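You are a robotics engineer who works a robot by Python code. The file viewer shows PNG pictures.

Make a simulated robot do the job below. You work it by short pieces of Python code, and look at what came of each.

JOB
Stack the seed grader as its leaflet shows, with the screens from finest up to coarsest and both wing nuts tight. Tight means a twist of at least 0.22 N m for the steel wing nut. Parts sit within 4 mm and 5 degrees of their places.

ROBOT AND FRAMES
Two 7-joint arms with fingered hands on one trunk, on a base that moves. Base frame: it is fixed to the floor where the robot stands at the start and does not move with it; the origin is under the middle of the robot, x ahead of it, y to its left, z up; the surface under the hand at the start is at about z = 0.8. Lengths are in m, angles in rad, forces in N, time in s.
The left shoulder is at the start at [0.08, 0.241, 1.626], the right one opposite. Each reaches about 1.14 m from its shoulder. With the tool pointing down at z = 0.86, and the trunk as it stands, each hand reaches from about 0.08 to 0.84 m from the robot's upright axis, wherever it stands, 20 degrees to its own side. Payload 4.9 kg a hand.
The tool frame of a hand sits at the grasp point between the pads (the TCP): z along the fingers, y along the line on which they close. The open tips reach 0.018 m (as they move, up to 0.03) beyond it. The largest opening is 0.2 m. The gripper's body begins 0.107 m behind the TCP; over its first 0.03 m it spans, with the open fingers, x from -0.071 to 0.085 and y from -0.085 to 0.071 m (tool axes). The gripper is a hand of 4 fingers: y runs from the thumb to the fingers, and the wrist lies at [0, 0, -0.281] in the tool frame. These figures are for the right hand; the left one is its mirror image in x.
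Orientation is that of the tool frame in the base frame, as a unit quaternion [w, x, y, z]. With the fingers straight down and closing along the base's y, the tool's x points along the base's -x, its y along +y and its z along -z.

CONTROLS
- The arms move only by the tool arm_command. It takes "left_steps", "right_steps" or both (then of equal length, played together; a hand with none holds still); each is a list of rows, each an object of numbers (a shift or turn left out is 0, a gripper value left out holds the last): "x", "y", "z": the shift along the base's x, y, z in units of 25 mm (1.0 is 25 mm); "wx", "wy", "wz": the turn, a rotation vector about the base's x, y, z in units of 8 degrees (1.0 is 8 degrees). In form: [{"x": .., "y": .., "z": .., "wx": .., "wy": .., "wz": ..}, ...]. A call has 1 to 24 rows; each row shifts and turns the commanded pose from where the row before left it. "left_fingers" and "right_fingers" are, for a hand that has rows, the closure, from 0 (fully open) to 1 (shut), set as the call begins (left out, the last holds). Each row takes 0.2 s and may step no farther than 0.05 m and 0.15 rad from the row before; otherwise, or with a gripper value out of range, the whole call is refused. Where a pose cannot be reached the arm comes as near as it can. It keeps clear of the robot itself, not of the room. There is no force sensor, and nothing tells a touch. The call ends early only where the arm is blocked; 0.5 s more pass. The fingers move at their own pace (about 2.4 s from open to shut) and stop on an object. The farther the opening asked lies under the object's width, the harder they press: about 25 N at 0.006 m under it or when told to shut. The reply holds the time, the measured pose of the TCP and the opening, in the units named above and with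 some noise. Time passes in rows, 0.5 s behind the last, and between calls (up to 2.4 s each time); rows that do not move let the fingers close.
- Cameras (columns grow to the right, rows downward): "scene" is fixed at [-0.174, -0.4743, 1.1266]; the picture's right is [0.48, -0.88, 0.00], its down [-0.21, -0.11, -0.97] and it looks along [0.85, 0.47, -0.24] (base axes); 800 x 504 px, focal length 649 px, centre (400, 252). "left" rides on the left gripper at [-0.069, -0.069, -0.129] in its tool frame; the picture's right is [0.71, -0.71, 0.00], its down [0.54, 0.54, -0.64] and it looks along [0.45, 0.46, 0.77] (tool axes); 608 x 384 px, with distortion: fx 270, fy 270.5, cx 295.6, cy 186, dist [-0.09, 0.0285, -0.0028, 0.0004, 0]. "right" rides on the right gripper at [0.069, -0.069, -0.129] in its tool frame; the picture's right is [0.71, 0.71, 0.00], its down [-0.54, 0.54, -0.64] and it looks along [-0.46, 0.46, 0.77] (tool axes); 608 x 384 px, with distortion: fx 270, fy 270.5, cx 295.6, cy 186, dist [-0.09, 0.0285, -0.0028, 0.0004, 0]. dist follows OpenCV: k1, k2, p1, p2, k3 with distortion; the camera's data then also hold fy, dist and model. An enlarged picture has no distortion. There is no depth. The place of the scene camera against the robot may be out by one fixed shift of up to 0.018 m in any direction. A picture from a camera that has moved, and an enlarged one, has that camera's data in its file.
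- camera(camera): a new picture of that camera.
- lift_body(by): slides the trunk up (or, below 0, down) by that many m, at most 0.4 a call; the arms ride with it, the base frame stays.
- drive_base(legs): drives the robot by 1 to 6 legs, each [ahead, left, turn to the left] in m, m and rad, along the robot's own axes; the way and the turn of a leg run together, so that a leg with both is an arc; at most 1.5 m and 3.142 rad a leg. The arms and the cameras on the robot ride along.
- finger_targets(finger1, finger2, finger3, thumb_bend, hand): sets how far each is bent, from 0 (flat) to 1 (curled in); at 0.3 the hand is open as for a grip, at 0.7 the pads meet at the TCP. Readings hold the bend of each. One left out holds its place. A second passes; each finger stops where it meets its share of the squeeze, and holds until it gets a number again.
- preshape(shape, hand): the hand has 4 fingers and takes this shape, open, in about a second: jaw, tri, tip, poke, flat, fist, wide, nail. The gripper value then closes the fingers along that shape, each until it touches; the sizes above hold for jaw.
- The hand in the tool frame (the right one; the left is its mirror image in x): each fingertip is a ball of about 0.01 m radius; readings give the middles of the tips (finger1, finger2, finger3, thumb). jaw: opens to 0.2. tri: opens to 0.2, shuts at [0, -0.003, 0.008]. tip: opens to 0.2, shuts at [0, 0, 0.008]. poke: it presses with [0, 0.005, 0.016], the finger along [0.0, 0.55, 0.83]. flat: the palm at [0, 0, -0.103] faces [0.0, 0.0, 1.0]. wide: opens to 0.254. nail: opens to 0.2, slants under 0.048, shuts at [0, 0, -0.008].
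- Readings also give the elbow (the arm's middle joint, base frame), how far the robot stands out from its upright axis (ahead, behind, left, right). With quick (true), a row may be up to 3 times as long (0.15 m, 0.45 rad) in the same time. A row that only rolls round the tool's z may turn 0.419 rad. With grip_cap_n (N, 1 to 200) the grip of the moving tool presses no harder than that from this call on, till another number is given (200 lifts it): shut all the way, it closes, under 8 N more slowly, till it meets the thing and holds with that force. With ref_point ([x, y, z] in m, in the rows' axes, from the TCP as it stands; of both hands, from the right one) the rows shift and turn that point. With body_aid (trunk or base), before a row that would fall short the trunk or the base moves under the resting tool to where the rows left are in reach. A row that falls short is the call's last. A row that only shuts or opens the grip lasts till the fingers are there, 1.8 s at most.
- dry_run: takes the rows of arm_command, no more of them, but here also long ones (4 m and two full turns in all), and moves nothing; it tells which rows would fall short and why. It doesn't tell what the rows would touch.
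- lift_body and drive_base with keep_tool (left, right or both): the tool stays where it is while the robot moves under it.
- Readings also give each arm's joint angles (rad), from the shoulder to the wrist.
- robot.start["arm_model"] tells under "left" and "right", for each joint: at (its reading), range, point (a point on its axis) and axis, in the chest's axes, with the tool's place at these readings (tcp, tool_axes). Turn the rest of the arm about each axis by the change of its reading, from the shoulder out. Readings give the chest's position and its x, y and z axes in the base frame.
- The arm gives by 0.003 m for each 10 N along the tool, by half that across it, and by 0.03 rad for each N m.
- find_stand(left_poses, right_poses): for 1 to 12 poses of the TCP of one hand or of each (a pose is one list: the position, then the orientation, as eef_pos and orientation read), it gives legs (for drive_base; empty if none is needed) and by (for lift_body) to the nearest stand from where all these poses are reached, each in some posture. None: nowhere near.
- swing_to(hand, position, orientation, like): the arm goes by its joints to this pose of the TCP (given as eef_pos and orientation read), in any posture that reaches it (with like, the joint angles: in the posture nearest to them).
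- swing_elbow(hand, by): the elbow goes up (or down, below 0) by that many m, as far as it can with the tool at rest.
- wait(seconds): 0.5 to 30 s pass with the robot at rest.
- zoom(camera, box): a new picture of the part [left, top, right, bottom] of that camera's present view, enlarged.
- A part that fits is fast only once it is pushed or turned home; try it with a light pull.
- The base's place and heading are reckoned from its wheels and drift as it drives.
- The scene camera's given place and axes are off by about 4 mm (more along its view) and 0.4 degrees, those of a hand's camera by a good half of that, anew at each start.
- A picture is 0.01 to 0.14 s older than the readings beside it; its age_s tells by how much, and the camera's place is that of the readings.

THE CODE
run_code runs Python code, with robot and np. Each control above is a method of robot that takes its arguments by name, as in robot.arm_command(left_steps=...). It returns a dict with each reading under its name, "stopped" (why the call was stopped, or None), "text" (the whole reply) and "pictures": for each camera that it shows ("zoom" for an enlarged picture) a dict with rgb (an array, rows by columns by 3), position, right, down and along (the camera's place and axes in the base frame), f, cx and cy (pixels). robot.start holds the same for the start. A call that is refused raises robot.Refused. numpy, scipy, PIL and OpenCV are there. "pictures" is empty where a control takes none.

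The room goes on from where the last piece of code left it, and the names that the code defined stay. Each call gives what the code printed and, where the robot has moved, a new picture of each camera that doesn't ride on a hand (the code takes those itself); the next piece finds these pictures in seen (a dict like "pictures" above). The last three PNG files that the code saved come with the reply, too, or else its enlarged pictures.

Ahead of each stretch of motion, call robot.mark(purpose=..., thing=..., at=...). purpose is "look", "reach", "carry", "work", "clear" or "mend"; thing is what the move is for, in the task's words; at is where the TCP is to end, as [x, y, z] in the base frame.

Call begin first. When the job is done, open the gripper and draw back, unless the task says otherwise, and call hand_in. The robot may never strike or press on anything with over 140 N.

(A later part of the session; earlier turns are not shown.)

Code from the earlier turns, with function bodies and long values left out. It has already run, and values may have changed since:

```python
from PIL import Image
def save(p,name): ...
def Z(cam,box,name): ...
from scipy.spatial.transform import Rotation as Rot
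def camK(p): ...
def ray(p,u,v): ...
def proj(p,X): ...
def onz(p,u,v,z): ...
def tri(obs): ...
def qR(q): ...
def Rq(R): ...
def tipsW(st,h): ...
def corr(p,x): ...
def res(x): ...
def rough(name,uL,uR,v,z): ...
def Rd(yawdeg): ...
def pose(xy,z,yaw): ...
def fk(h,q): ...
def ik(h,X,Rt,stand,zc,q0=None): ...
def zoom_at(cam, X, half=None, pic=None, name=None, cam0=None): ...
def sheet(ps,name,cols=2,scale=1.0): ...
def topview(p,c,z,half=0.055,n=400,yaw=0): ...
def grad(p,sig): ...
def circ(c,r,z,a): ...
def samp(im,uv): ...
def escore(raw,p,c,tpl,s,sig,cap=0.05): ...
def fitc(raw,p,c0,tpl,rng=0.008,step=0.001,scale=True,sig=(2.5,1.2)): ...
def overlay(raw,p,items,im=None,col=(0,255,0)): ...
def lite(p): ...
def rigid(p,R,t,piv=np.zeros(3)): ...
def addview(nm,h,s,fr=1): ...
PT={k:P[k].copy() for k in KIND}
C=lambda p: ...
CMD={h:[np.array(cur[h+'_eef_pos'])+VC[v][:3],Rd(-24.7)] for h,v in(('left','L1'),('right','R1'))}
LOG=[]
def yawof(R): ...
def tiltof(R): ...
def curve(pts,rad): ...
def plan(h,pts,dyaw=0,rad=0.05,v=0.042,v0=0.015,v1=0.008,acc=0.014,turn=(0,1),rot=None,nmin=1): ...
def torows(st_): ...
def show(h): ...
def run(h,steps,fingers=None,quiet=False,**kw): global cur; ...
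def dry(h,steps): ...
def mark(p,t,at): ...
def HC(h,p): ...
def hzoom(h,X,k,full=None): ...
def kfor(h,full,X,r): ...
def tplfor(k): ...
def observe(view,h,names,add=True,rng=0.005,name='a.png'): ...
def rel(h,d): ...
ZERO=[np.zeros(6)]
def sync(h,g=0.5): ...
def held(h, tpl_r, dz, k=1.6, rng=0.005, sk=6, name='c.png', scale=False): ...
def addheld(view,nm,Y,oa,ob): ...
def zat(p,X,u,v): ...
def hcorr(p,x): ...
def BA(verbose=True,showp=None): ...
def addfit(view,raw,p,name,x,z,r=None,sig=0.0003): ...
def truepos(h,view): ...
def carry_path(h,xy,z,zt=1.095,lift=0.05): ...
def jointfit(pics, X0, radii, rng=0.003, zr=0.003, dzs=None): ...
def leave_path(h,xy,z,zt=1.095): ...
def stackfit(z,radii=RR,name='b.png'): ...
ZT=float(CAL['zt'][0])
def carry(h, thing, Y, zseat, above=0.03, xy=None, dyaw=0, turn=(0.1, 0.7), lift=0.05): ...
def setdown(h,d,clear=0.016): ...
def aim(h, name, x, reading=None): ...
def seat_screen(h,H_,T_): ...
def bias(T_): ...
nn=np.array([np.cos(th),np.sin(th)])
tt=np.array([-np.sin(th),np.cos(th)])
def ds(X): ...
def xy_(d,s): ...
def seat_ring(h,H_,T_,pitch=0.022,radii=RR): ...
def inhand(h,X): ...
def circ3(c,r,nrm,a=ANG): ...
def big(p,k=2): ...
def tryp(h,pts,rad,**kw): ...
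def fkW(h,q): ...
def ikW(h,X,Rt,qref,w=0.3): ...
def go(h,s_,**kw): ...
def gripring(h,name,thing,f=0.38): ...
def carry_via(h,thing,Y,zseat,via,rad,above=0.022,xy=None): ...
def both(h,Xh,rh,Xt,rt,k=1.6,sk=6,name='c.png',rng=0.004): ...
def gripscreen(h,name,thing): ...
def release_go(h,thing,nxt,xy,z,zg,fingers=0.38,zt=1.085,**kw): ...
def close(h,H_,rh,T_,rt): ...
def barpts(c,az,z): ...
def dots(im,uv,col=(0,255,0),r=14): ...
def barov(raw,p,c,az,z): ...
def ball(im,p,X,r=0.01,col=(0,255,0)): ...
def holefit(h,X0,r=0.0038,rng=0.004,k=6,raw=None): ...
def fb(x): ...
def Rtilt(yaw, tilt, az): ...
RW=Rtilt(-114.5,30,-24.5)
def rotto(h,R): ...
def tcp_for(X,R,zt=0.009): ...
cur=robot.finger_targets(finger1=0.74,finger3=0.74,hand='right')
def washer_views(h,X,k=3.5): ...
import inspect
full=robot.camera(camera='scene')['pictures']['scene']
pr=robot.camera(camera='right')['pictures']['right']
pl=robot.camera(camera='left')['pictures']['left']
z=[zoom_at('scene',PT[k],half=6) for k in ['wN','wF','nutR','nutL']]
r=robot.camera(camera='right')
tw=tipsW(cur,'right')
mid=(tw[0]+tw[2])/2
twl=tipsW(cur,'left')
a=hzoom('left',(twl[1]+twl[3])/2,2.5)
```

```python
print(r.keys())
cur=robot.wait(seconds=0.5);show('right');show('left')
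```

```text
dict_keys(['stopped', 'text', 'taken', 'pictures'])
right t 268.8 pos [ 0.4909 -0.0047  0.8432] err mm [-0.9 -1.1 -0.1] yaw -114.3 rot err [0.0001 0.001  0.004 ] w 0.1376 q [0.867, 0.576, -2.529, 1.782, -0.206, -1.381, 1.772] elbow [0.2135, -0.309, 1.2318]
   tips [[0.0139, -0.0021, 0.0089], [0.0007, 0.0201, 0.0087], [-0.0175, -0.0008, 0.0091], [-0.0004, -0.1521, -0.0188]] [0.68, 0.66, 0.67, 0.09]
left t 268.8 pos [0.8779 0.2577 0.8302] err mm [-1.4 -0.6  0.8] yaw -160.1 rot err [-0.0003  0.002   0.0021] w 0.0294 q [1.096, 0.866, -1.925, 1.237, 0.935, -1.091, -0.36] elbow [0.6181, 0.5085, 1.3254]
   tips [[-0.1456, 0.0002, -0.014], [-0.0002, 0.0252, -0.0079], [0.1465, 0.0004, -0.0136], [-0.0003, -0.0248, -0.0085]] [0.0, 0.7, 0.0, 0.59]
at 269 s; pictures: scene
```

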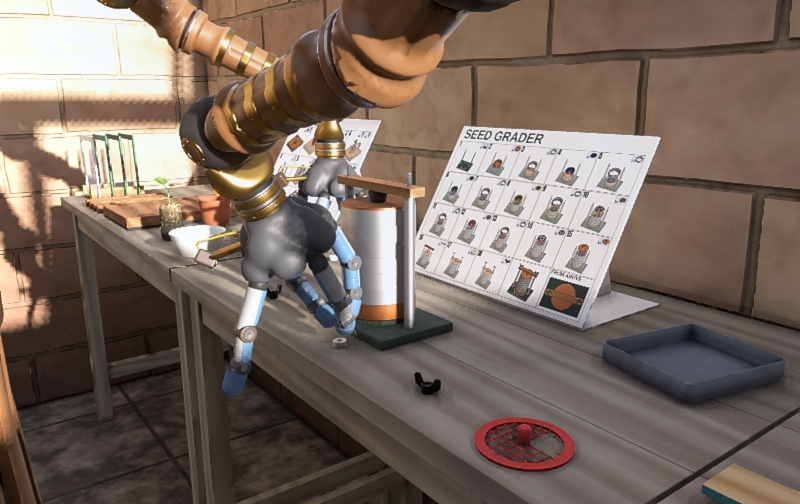

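```python
seenr=set()
for l in LOG:
    st=l[3];h=l[0];tp=np.array(st[h+'_fingertips'])
    dmin=min(np.linalg.norm(tp[i]-tp[(i+1)%4]) for i in range(4))
    if dmin<0.034:
        key=(h,round(dmin,4))
        if key in seenr: continue
        seenr.add(key);print(h,st['t'],'dmin %.4f'%dmin,st[h+'_width'],st[h+'_bend'],tp.tolist())
```

```text
right 45.0 dmin 0.0231 0.013 [0.67, 0.67, 0.67, 0.68] [[0.0162, 0.0001, 0.0092], [0.0002, 0.0183, 0.0083], [-0.0179, 0.0006, 0.007], [-0.0006, -0.0157, 0.0074]]
right 49.6 dmin 0.0179 0.0074 [0.69, 0.68, 0.68, 0.69] [[0.0137, -0.0002, 0.0088], [0.001, 0.0151, 0.0076], [-0.0146, 0.0003, 0.008], [0.0001, -0.0117, 0.0074]]
right 57.1 dmin 0.0295 0.0225 [0.65, 0.65, 0.65, 0.65] [[0.021, 0.0, 0.0076], [-0.0003, 0.0204, 0.0093], [-0.0222, -0.0008, 0.0077], [0.0003, -0.0212, 0.0075]]
left 73.3 dmin 0.0190 0.0099 [0.69, 0.68, 0.68, 0.68] [[-0.0132, 0.0001, 0.0081], [0.0, 0.0138, 0.0086], [0.0137, 0.0001, 0.008], [0.0003, -0.0133, 0.0084]]
left 77.5 dmin 0.0194 0.0107 [0.69, 0.68, 0.69, 0.68] [[-0.0141, 0.0007, 0.0065], [0.0, 0.0138, 0.0086], [0.0137, 0.0001, 0.008], [-0.0001, -0.0143, 0.0069]]
left 85.3 dmin 0.0296 0.0231 [0.66, 0.65, 0.65, 0.65] [[-0.0203, 0.0002, 0.0081], [0.0003, 0.0215, 0.0077], [0.0215, 0.0002, 0.0082], [0.0001, -0.0214, 0.0078]]
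right 104.8 dmin 0.0186 0.012 [0.69, 0.69, 0.69, 0.67] [[0.0145, 0.0001, 0.0061], [0.0008, 0.0127, 0.0072], [-0.0133, 0.0001, 0.0071], [0.0002, -0.0147, 0.0061]]
right 109.6 dmin 0.0193 0.0119 [0.69, 0.69, 0.69, 0.67] [[0.0145, 0.0001, 0.0061], [0.0002, 0.0132, 0.0065], [-0.0141, 0.0002, 0.0068], [-0.0003, -0.014, 0.0064]]
right 117.4 dmin 0.0289 0.023 [0.65, 0.65, 0.66, 0.65] [[0.0209, -0.0004, 0.0084], [0.0004, 0.0211, 0.0078], [-0.0212, -0.0002, 0.0083], [0.0001, -0.0204, 0.0078]]
left 134.8 dmin 0.0180 0.0073 [0.68, 0.68, 0.68, 0.68] [[-0.0139, 0.0011, 0.0085], [-0.0014, 0.014, 0.009], [0.0142, -0.0005, 0.009], [-0.0001, -0.0128, 0.008]]
left 138.7 dmin 0.0189 0.0065 [0.69, 0.68, 0.68, 0.69] [[-0.0139, 0.0011, 0.0085], [0.0001, 0.0154, 0.0088], [0.0142, -0.0005, 0.009], [-0.0001, -0.0128, 0.008]]
left 144.6 dmin 0.0289 0.0229 [0.66, 0.65, 0.65, 0.65] [[-0.0209, 0.0003, 0.0082], [-0.0005, 0.0208, 0.0081], [0.0212, 0.0007, 0.008], [-0.0004, -0.0218, 0.008]]
right 182.5 dmin 0.0182 0.0105 [0.69, 0.69, 0.68, 0.67] [[0.0132, -0.0016, 0.0079], [-0.0009, 0.011, 0.0088], [-0.0142, -0.0014, 0.0076], [-0.0004, -0.0156, 0.0074]]
right 188.6 dmin 0.0297 0.0228 [0.65, 0.65, 0.66, 0.66] [[0.0219, -0.0007, 0.0078], [-0.0006, 0.021, 0.0078], [-0.0217, 0.0001, 0.008], [-0.0003, -0.0216, 0.0086]]
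right 200.8 dmin 0.0339 0.0301 [0.64, 0.64, 0.64, 0.64] [[0.0236, -0.0006, 0.0077], [-0.0001, 0.0237, 0.0083], [-0.0249, 0.0002, 0.0083], [-0.0007, -0.0254, 0.0074]]
right 202.2 dmin 0.0188 0.0076 [0.68, 0.68, 0.68, 0.69] [[0.0142, -0.0003, 0.0091], [0.0006, 0.0147, 0.0084], [-0.0152, 0.0007, 0.0083], [0.0003, -0.0129, 0.0082]]
right 205.8 dmin 0.0178 0.0079 [0.68, 0.68, 0.68, 0.69] [[0.0126, 0.0, 0.0086], [0.0006, 0.0147, 0.0084], [-0.0148, -0.0004, 0.0081], [0.0003, -0.0129, 0.0082]]
left 215.1 dmin 0.0273 0.023 [0.66, 0.65, 0.65, 0.65] [[-0.0191, -0.0002, 0.0085], [0.0004, 0.0225, 0.007], [0.0215, 0.0005, 0.0079], [-0.0006, -0.0203, 0.0083]]
left 219.1 dmin 0.0269 0.023 [0.67, 0.66, 0.65, 0.66] [[-0.0196, -0.0004, 0.0067], [-0.0006, 0.0212, 0.008], [0.0215, 0.0005, 0.0079], [0.0002, -0.0186, 0.0075]]
right 230.3 dmin 0.0162 0.0343 [0.68, 0.68, 0.68, 0.64] [[0.0197, 0.0092, 0.0026], [0.0066, 0.0187, 0.0036], [-0.02, -0.0067, 0.0026], [0.0002, -0.022, 0.0061]]
right 238.1 dmin 0.0281 0.0398 [0.66, 0.66, 0.66, 0.62] [[0.0222, 0.0027, 0.0041], [0.0027, 0.0229, 0.0041], [-0.0222, -0.0028, 0.0045], [-0.0002, -0.023, 0.0051]]
right 262.2 dmin 0.0334 0.1407 [0.63, 0.66, 0.63, 0.1] [[0.0271, -0.0003, 0.0081], [0.0007, 0.0201, 0.0087], [-0.0276, -0.0009, 0.0085], [0.0004, -0.1516, -0.0189]]
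right 266.9 dmin 0.0245 0.1395 [0.68, 0.66, 0.67, 0.09] [[0.0152, 0.0004, 0.009], [0.0007, 0.0201, 0.0087], [-0.0173, -0.0001, 0.0094], [-0.0004, -0.1521, -0.0188]]
right 268.3 dmin 0.0258 0.1376 [0.68, 0.66, 0.67, 0.09] [[0.0139, -0.0021, 0.0089], [0.0007, 0.0201, 0.0087], [-0.0175, -0.0008, 0.0091], [-0.0004, -0.1521, -0.0188]]
at 269 s; pictures: none, as the robot has not moved
```

```python
h='right'
out=observe('wN_again',h,['wN'],add=False,name='a.png')
xw=out['wN'];print(xw,ds(np.r_[xw[:2],0.81]))
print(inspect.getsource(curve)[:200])
print(np.round(CMD[h][0],4),cur[h+'_eef_pos'])
```

```text
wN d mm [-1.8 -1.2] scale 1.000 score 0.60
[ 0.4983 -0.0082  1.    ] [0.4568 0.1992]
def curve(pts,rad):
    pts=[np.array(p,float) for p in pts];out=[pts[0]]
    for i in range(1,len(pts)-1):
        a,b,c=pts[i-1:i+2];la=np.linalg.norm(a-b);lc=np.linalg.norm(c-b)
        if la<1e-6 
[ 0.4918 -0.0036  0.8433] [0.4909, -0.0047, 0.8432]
at 269 s; pictures: a.png
```

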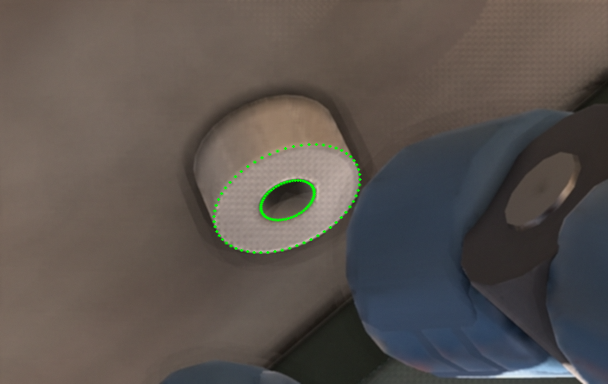

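```python
h='right'
Xw=np.r_[xw[:2],ZT+0.0112];R=CMD[h][1].copy()
T=tcp_for(Xw,R);print(T)
mark('mend','spacer',T)
cur=robot.finger_targets(finger1=0.64,finger3=0.64,hand=h);print(cur[h+'_fingertips'])
sync(h,0.5)
go(h,plan(h,[T],v=0.012,v0=0.008,v1=0.004),grip_cap_n=4)
cur=robot.finger_targets(finger1=0.675,finger3=0.675,hand=h);show(h)
washer_views(h,np.r_[xw[:2],0.8093]);
```

```text
[ 0.4942 -0.0064  0.8204]
[[0.0204, -0.0004, 0.0075], [0.0007, 0.0201, 0.0087], [-0.0224, 0.0006, 0.0088], [-0.0004, -0.1521, -0.0188]]
right t 271.0 pos [ 0.4933 -0.0068  0.8206] err mm [-0.9 -0.4  0.2] yaw -114.4 rot err [ 0.0002 -0.0018  0.0015] w 0.1411 q [0.86, 0.559, -2.525, 1.714, -0.216, -1.332, 1.784] elbow [0.2123, -0.3014, 1.2298]
   tips [[0.024, -0.0003, 0.0081], [0.0007, 0.0201, 0.0087], [-0.0249, -0.0003, 0.0083], [-0.0004, -0.1521, -0.0188]] [0.64, 0.66, 0.64, 0.09]
right t 271.9 pos [ 0.4936 -0.007   0.8201] err mm [-0.6 -0.6 -0.3] yaw -114.4 rot err [-0.0025 -0.0013  0.0008] w 0.1406 q [0.86, 0.559, -2.524, 1.714, -0.215, -1.33, 1.784] elbow [0.2123, -0.3014, 1.2298]
   tips [[0.0202, -0.0007, 0.0096], [0.0007, 0.0201, 0.0087], [-0.0223, 0.0006, 0.0094], [-0.0004, -0.1521, -0.0188]] [0.65, 0.66, 0.65, 0.09]
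[[ 0.5058  0.0096  0.8114]
 [ 0.5137 -0.0154  0.8227]
 [ 0.4891 -0.0295  0.8123]
 [ 0.365   0.0509  0.76  ]]
at 272 s; pictures: scene, b.png, a.png
```

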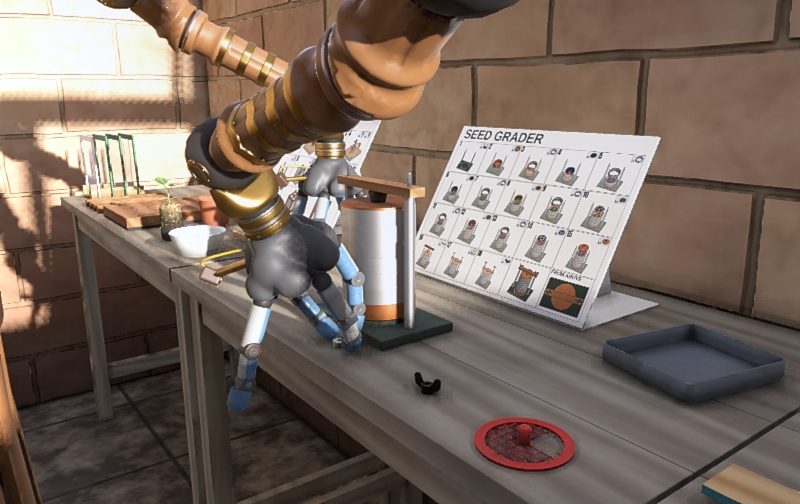

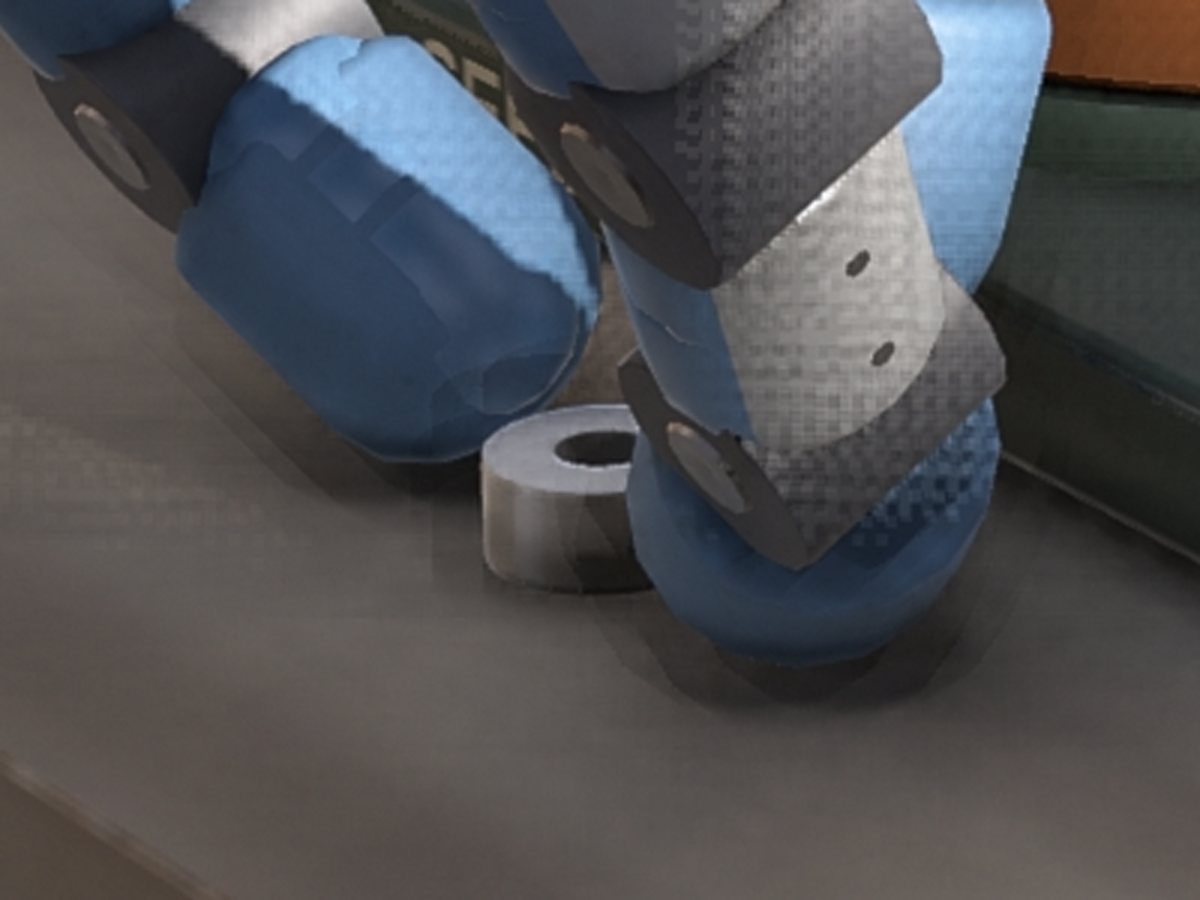

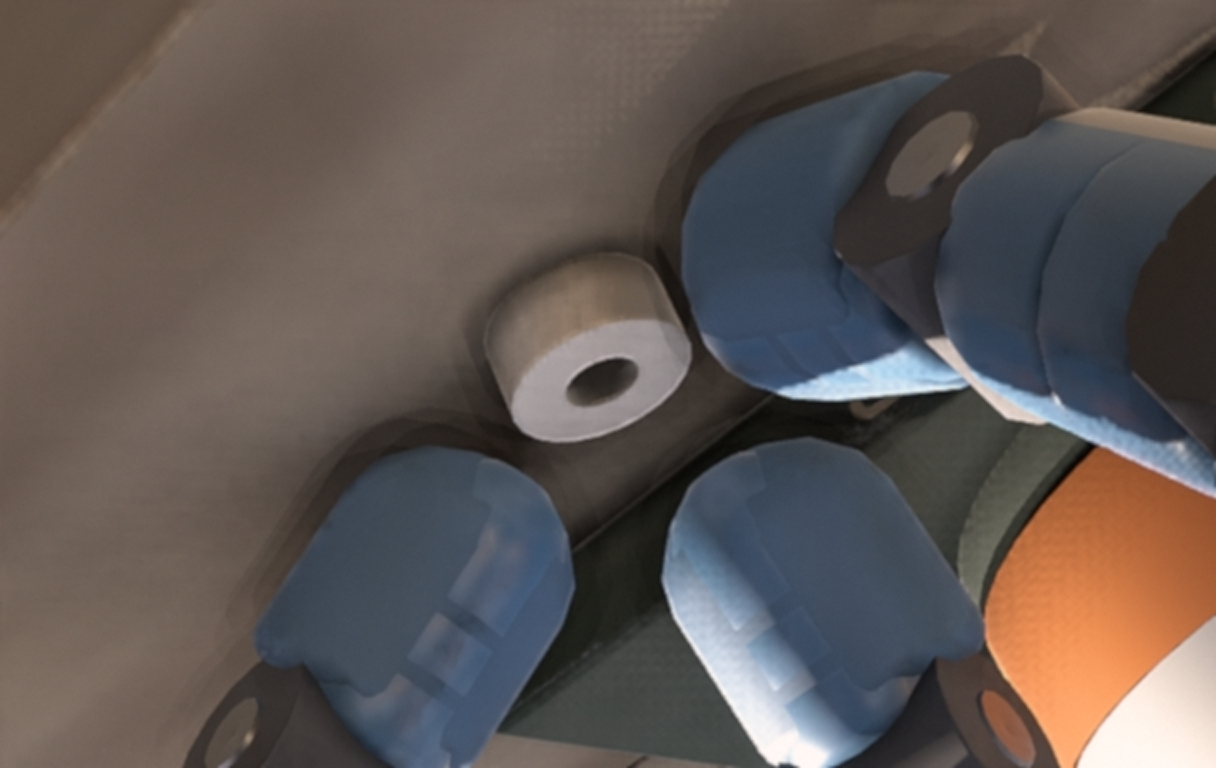

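```python
cur=robot.wait(seconds=0.5);show(h)
tw=tipsW(cur,h);X=np.r_[xw[:2],0.8093]
pg=zoom_at('scene',X,half=6);p=C(pg);im=np.asarray(pg['rgb']).astype(np.uint8).copy()
def ballpts(p,c,r=0.01,n=40):
    a=np.array(c)-np.array(p['position']);a/=np.linalg.norm(a);u=np.cross(a,[0,0,1]);u/=np.linalg.norm(u);v=np.cross(a,u)
    th=np.linspace(0,2*np.pi,n,endpoint=False);return proj(p,np.array(c)+r*(np.outer(np.cos(th),u)+np.outer(np.sin(th),v)))
def circ(c,r,z=None,n=40):
    th=np.linspace(0,2*np.pi,n,endpoint=False);c=np.array(c,float)
    if z is not None:c=np.r_[c[:2],z]
    return c+r*np.stack([np.cos(th),np.sin(th),0*th],1)
for i in (0,2): dots(im,ballpts(p,tw[i]),(255,0,0),10)
dots(im,proj(p,circ(X,0.009)),(0,255,0),8);dots(im,proj(p,circ(X,0.009,ZT)),(0,255,0),8)
Image.fromarray(big(im[152:352,270:530],4)).save('b.png')
a=hzoom(h,X,3.5);p=HC(h,a);im=np.asarray(a['rgb']).astype(np.uint8).copy()
for i in (0,1,2): dots(im,ballpts(p,tw[i]),(255,0,0),14)
dots(im,proj(p,circ(X,0.009)),(0,255,0),10)
Image.fromarray(big(im)).save('a.png')
```

```text
right t 272.4 pos [ 0.4935 -0.0069  0.8201] err mm [-0.7 -0.5 -0.3] yaw -114.4 rot err [-0.0025 -0.0013  0.0008] w 0.1405 q [0.86, 0.559, -2.524, 1.714, -0.215, -1.33, 1.784] elbow [0.2123, -0.3014, 1.2298]
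   tips [[0.0195, -0.0008, 0.0088], [0.0007, 0.0201, 0.0087], [-0.0188, 0.0004, 0.0094], [-0.0004, -0.1521, -0.0188]] [0.66, 0.66, 0.66, 0.09]
at 272 s; pictures: scene, b.png, a.png
```

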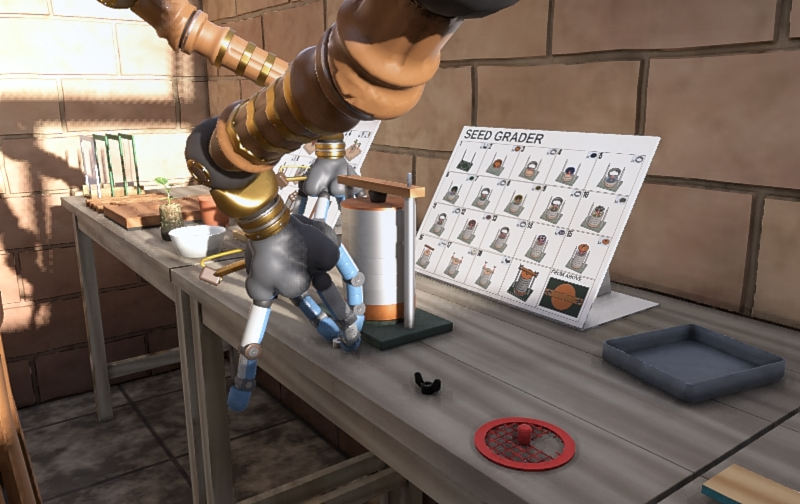

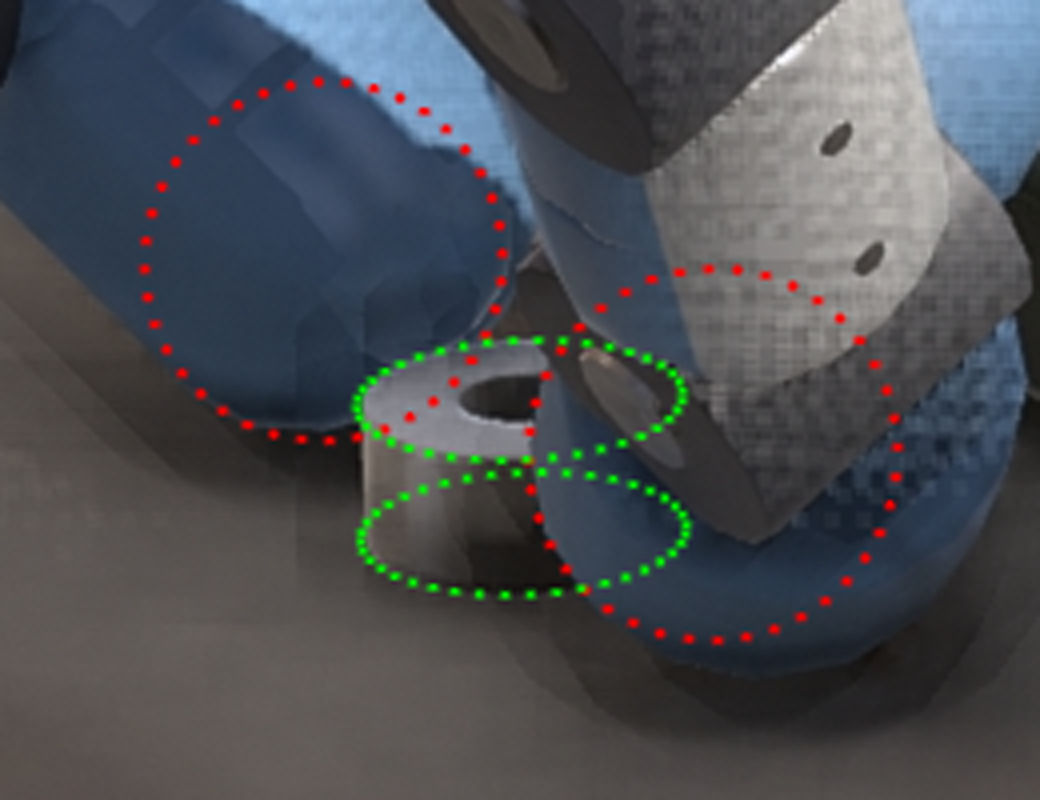

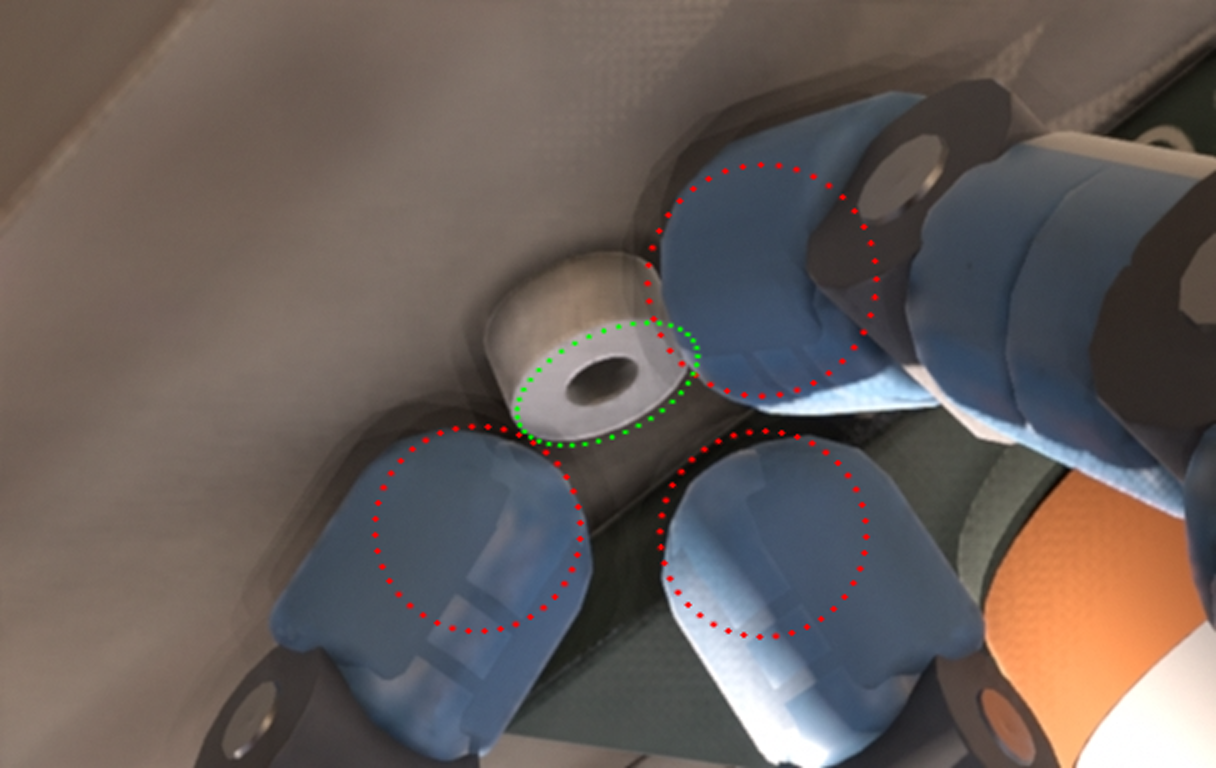

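```python
tt3=np.r_[tt[:2],0];nn3=np.r_[nn[:2],0]
T=rel(h,-0.084*tt3+0.001*nn3);mark('mend','spacer',T)
go(h,[ZERO]*3+plan(h,[T],v=0.010,v0=0.002,v1=0.003,acc=0.002))
X=np.r_[xw[:2],0.8093]-0.084*tt3
washer_views(h,X);
```

```text
Traceback (most recent call last):
  File "code111", line 3, in <module>
    go(h,[ZERO]*3+plan(h,[T],v=0.010,v0=0.002,v1=0.003,acc=0.002))
    ~~^^^^^^^^^^^^^^^^^^^^^^^^^^^^^^^^^^^^^^^^^^^^^^^^^^^^^^^^^^^^
  File "code63", line 7, in go
    t=robot.dry_run(**{h+'_steps':torows(s_[:24])})['text']
                                  ~~~~~~^^^^^^^^^
  File "code19", line 29, in torows
    def torows(st_): return [dict(zip(('x','y','z','wx','wy','wz'),[float(a) for a in np.r_[s[:3]/0.025,s[3:]/np.radians(8)]])) for s in st_]
                                                                                            ~~~~~^~~~~~
TypeError: unsupported operand type(s) for /: 'list' and 'float'
at 272 s; pictures: none, as the robot has not moved
```

```python
print(ZERO)
Z6=np.zeros(6)
go(h,[Z6]*3+plan(h,[T],v=0.010,v0=0.002,v1=0.003,acc=0.002))
X=np.r_[xw[:2],0.8093]-0.084*tt3
washer_views(h,X);
```

```text
[array([0., 0., 0., 0., 0., 0.])]
right hand would fall short: row 9, 10, 11, 12, 13, 14 (row 9: joint 3 at its end (1 is at the shoulder); short by 0.004 m and 0.0 rad; another posture of the arm reaches the last pose; with body_aid the robot looks for a place from which the rows are in reach)
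right fingertips at the last pose, as now bent (base frame): [[0.473, -0.068, 0.812], [0.48, -0.092, 0.823], [0.457, -0.102, 0.812], [0.333, -0.025, 0.76]]
Traceback (most recent call last):
  File "code112", line 3, in <module>
    go(h,[Z6]*3+plan(h,[T],v=0.010,v0=0.002,v1=0.003,acc=0.002))
    ~~^^^^^^^^^^^^^^^^^^^^^^^^^^^^^^^^^^^^^^^^^^^^^^^^^^^^^^^^^^
  File "code63", line 8, in go
    if 'every row is in reach' not in t: print(t);raise RuntimeError('reach')
                                                  ^^^^^^^^^^^^^^^^^^^^^^^^^^^
RuntimeError: reach
at 272 s; pictures: scene
```

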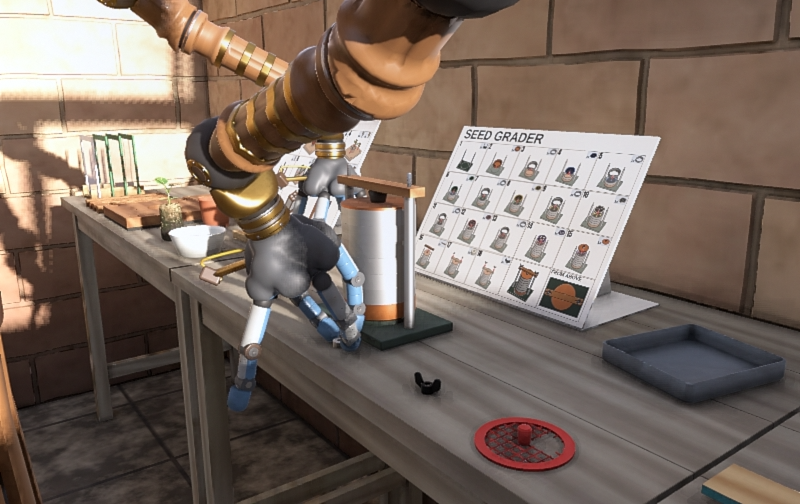

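```python
am=robot.start['arm_model']
print([j['range'] for j in am['right']['joints']] if 'joints' in am['right'] else am['right'])
def slide_steps(h,dvec,R1,zt=0.009,n=14,frac=(0,1)):
    R0=CMD[h][1];P0=CMD[h][0]+R0[:,2]*zt;rv=Rot.from_matrix(R1@R0.T).as_rotvec()
    u=np.linspace(0,1,n+1);u=0.5*u+0.5*(3*u**2-2*u**3);f=np.clip((u-frac[0])/(frac[1]-frac[0]),0,1)
    Ps=[P0+dvec*a-(Rot.from_rotvec(rv*b).as_matrix()@R0)[:,2]*zt for a,b in zip(u,f)]
    return [np.r_[Ps[i+1]-Ps[i],rv*(f[i+1]-f[i])] for i in range(n)]
for tl,yw in [(25,0),(20,0),(15,0),(10,0),(30,10),(30,-10),(20,10),(20,-10)]:
    s_=slide_steps(h,-0.084*tt3,Rtilt(-114.5+yw,tl,-24.5+yw))
    print(tl,yw,robot.dry_run(right_steps=torows(s_))['text'].split('\n')[0][:170])
```

```text
{'at': [0.85992, 0.85137, -1.33588, 1.74254, 0.86603, -1.85755, -0.88418], 'range': [[-1.8675, 1.8675], [-1.15192, 2.16421], [-2.56563, 2.56563], [0.03491, 2.56563], [-2.86234, 2.86234], [-2.00713, 2.00713], [-3.00197, 3.00197]], 'point': [[0.0727, -0.2398, 0.1109], [0.0732, -0.2399, 0.0006], [0.1394, -0.3164, -0.0875], [0.3285, -0.4735, -0.2856], [0.4523, -0.4128, -0.2731], [0.6599, -0.242, -0.1923], [0.6604, -0.2421, -0.2623]], 'axis': [[0.0042, -0.0006, -1.0], [-0.7578, -0.6525, -0.0028], [0.4935, -0.5704, -0.6565], [0.2386, -0.6371, 0.7329], [0.7397, 0.6083, 0.2879], [0.634, -0.7733, 0.0052], [0.0074, -0.0007, -1.0]], 'slides': [False, False, False, False, False, False, False], 'tcp': [0.662, -0.2422, -0.473], 'tool_axes': [[-1.0, 0.0, -0.0074], [0.0, 1.0, -0.0007], [0.0074, -0.0007, -1.0]]}
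25 0 right hand would fall short: row 9, 10, 11, 12, 13 (row 9: joint 3 at its end (1 is at the shoulder); short by 0.007 m and 0.0 rad; another posture of the arm reaches the
20 0 every row is in reach
15 0 every row is in reach
10 0 every row is in reach
30 10 right hand would fall short: row 6, 7, 8, 9, 10, 11, 12, 13, 14 (row 6: joint 3 at its end (1 is at the shoulder); short by 0.006 m and 0.017 rad; another posture of the 
30 -10 right hand would fall short: row 9, 10, 11, 12, 13 (row 9: joint 3 at its end (1 is at the shoulder); short by 0.004 m and 0.0 rad; another posture of the arm reaches the
20 10 right hand would fall short: row 9, 10, 11, 13 (row 9: joint 3 at its end (1 is at the shoulder); short by 0.006 m and 0.017 rad; another posture of the arm reaches the l
20 -10 every row is in reach
at 272 s; pictures: scene
```

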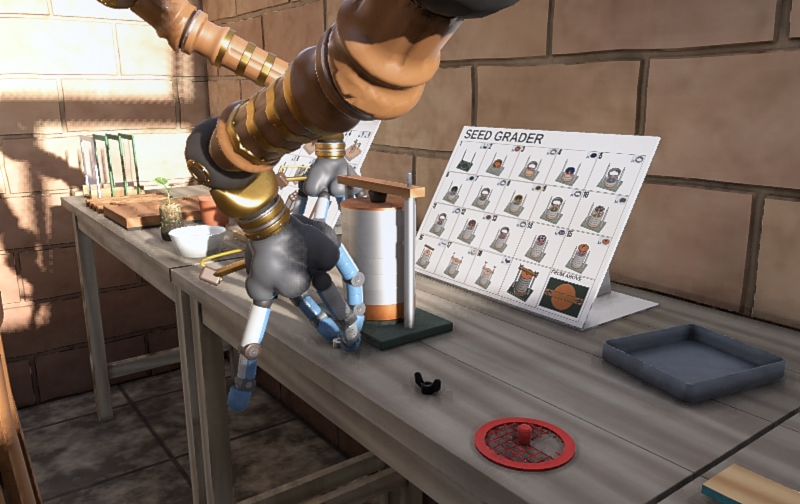

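```python
s_=slide_steps(h,-0.084*tt3+0.001*nn3,Rtilt(-114.5,18,-24.5),n=16)
T=CMD[h][0]+np.sum([s[:3] for s in s_],0);mark('mend','spacer',T)
go(h,[Z6]*2+s_)
X=np.r_[xw[:2],0.8093]-0.084*tt3
washer_views(h,X);
```

```text
right t 276.5 pos [ 0.4631 -0.0843  0.8213] err mm [ 1.3 -0.4  0.1] yaw -114.3 rot err [-0.001  -0.0083  0.0034] w 0.1404 q [0.958, 0.749, -2.553, 1.824, 0.07, -1.211, 1.688] elbow [0.2052, -0.3742, 1.2775]
   tips [[0.0186, -0.0009, 0.0081], [0.0007, 0.0201, 0.0087], [-0.0172, -0.0001, 0.0078], [-0.0004, -0.1521, -0.0188]] [0.67, 0.66, 0.67, 0.09]
[[ 0.4723 -0.068   0.8134]
 [ 0.4833 -0.0926  0.8194]
 [ 0.4582 -0.1009  0.8138]
 [ 0.3261 -0.0228  0.791 ]]
at 277 s; pictures: scene, b.png, a.png
```

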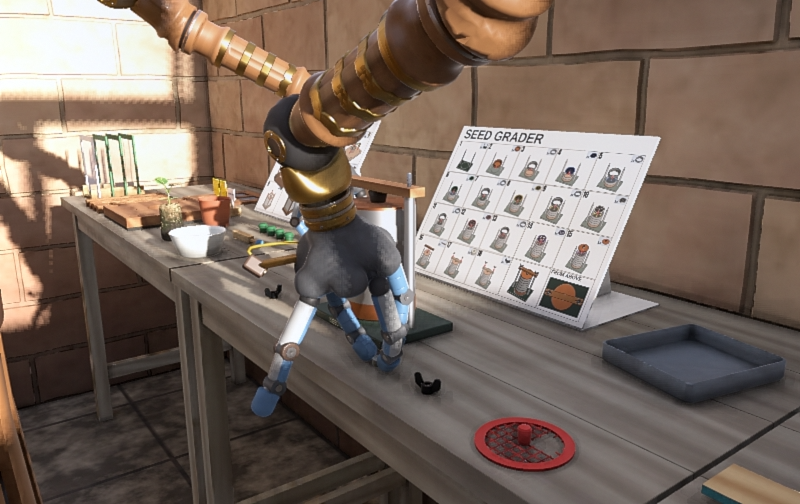

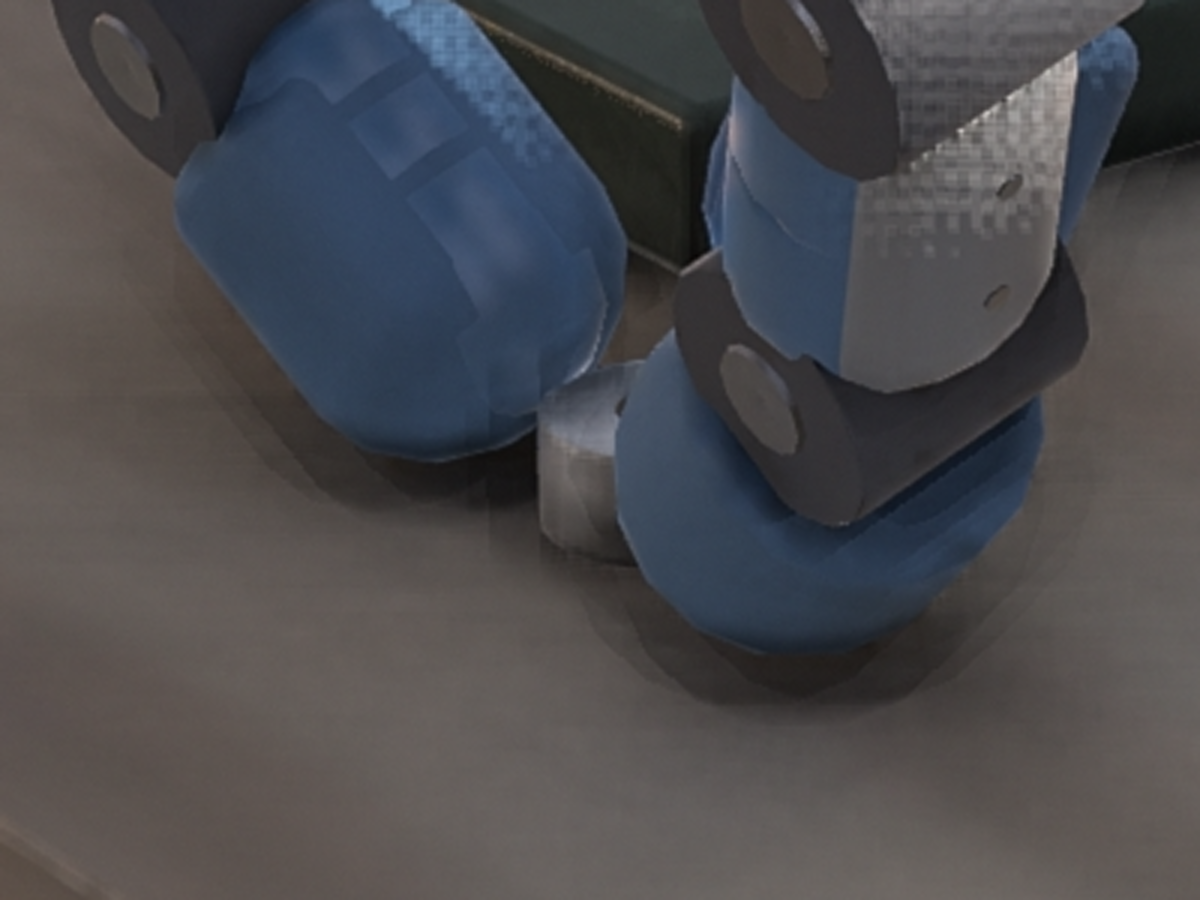

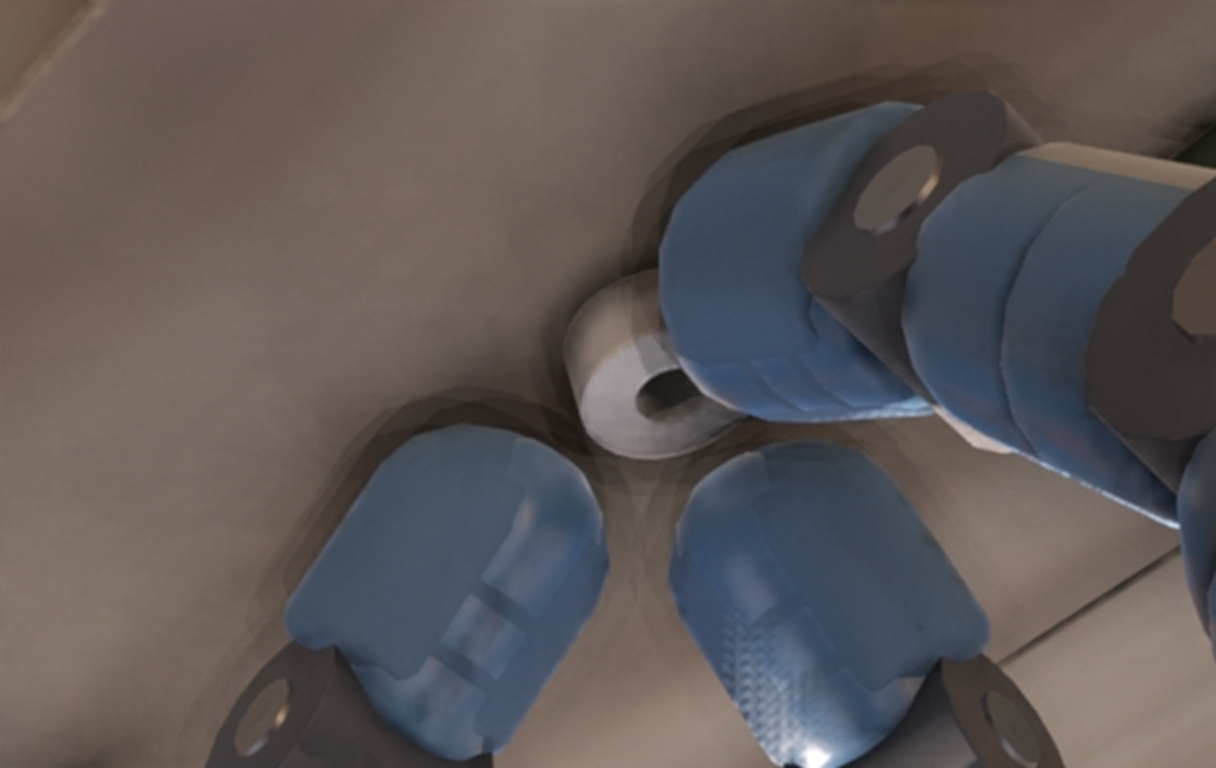

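```python
h='right'
Xg=np.r_[xw[:2],0.8093]-0.081*tt3+0.002*nn3
T=np.r_[Xg[:2],0.842];mark('reach','spacer',T)
go(h,plan(h,[rel(h,[0.001,0.002,0.012]),T],rot=rotto(h,Rd(-114.5)),rad=0.008,v=0.012,v0=0.006,v1=0.005,turn=(0.1,1),nmin=4))
cur=robot.preshape(shape='nail',hand=h)
PT['wN']=Xg.copy()
out=observe('wN2',h,['wN'],add=False,rng=0.007,name='a.png');show(h)
```

```text
right t 277.8 pos [ 0.4666 -0.0836  0.8427] err mm [ 0.1 -0.8  0.7] yaw -114.7 rot err [ 0.0005 -0.0044 -0.0044] w 0.1404 q [0.888, 0.794, -2.342, 1.801, 0.565, -1.237, 1.424] elbow [0.2366, -0.3897, 1.2898]
   tips [[0.0161, 0.0, 0.0087], [0.0007, 0.0201, 0.0087], [-0.0172, -0.0001, 0.0078], [-0.0004, -0.1521, -0.0188]] [0.67, 0.66, 0.67, 0.09]
Traceback (most recent call last):
  File "code16", line 24, in fitc
    best=max(((escore(raw,p,(c0[0]+a,c0[1]+b),tpl,1,sig[0]),a,b) for a in g for b in g))
  File "code16", line 24, in <genexpr>
    best=max(((escore(raw,p,(c0[0]+a,c0[1]+b),tpl,1,sig[0]),a,b) for a in g for b in g))
               ~~~~~~^^^^^^^^^^^^^^^^^^^^^^^^^^^^^^^^^^^^^^
  File "code16", line 18, in escore
    uv=proj(p,circ(c,r*s,z,a));uv2=proj(p,circ(c,r*s,z,a+0.01));tg=uv2-uv;tg/=np.linalg.norm(tg,axis=1,keepdims=True)
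              ~~~~^^^^^^^^^^^
  File "code110", line 9, in circ
    th=np.linspace(0,2*np.pi,n,endpoint=False);c=np.array(c,float)
TypeError: only integer scalar arrays can be converted to a scalar index
at 279 s; pictures: scene, 622_zoom.png
```

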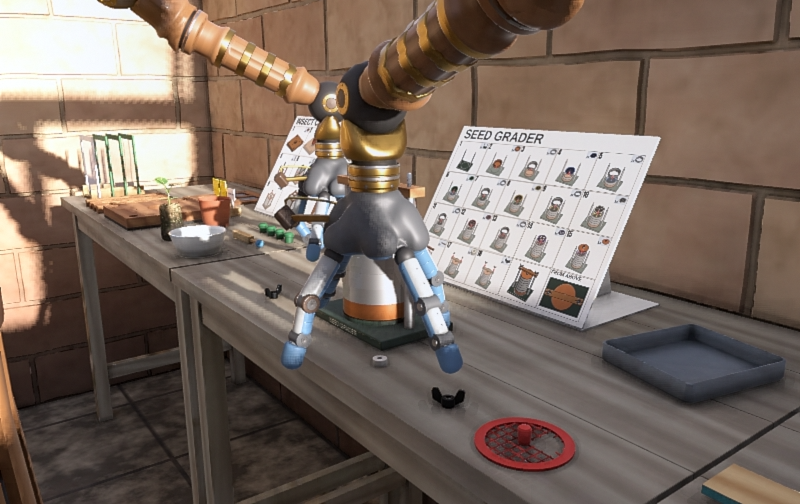

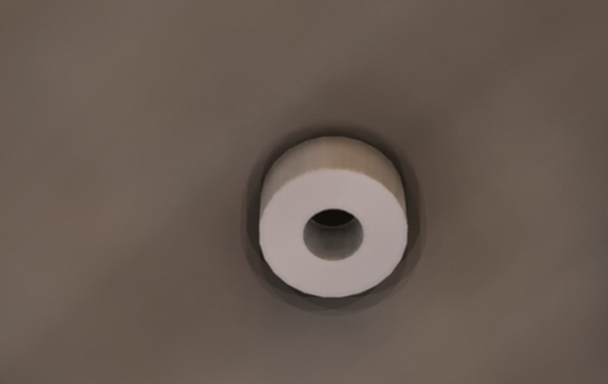

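```python
def circ(c,r,z=None,a=None):
    if a is None:a=np.linspace(0,2*np.pi,60,endpoint=False)
    if z is None:z=c[2]
    return np.stack([c[0]+r*np.cos(a),c[1]+r*np.sin(a),z+0*a],1)
out=observe('wN2',h,['wN'],add=False,rng=0.008,name='a.png');show(h)
print(tipsW(cur,h))
Xn=onz(C(seen['scene']),449,400,0.8118);print(Xn,ds(Xn))
z1=zoom_at('scene',Xn,half=6);z2=zoom_at('scene',np.r_[out['wN'][:2],0.8093],half=6)
sheet([z1,z2],'b.png',cols=2)
pr=robot.camera(camera='right')['pictures']['right'];Image.fromarray(big(pr)).save('c.png')
```

```text
wN d mm [ 5.3 -4.1] scale 1.000 score 0.66
right t 278.7 pos [ 0.4669 -0.0837  0.8423] err mm [ 0.4 -0.9  0.3] yaw -114.7 rot err [-0.0017 -0.0011 -0.0027] w 0.1939 q [0.887, 0.794, -2.342, 1.798, 0.567, -1.237, 1.422] elbow [0.2365, -0.3884, 1.2898]
   tips [[0.1357, -0.0002, -0.0031], [0.0001, 0.1018, 0.0098], [-0.1376, 0.0, -0.0056], [0.0006, -0.1126, 0.0076]] [0.11, 0.32, 0.1, 0.31]
[[ 0.5233  0.0397  0.8453]
 [ 0.5595 -0.1261  0.8327]
 [ 0.4095 -0.2087  0.848 ]
 [ 0.3648 -0.0362  0.8345]]
[ 0.4041 -0.2094  0.8118] [ 0.4545 -0.023 ]
at 279 s; pictures: a.png, b.png, c.png
```

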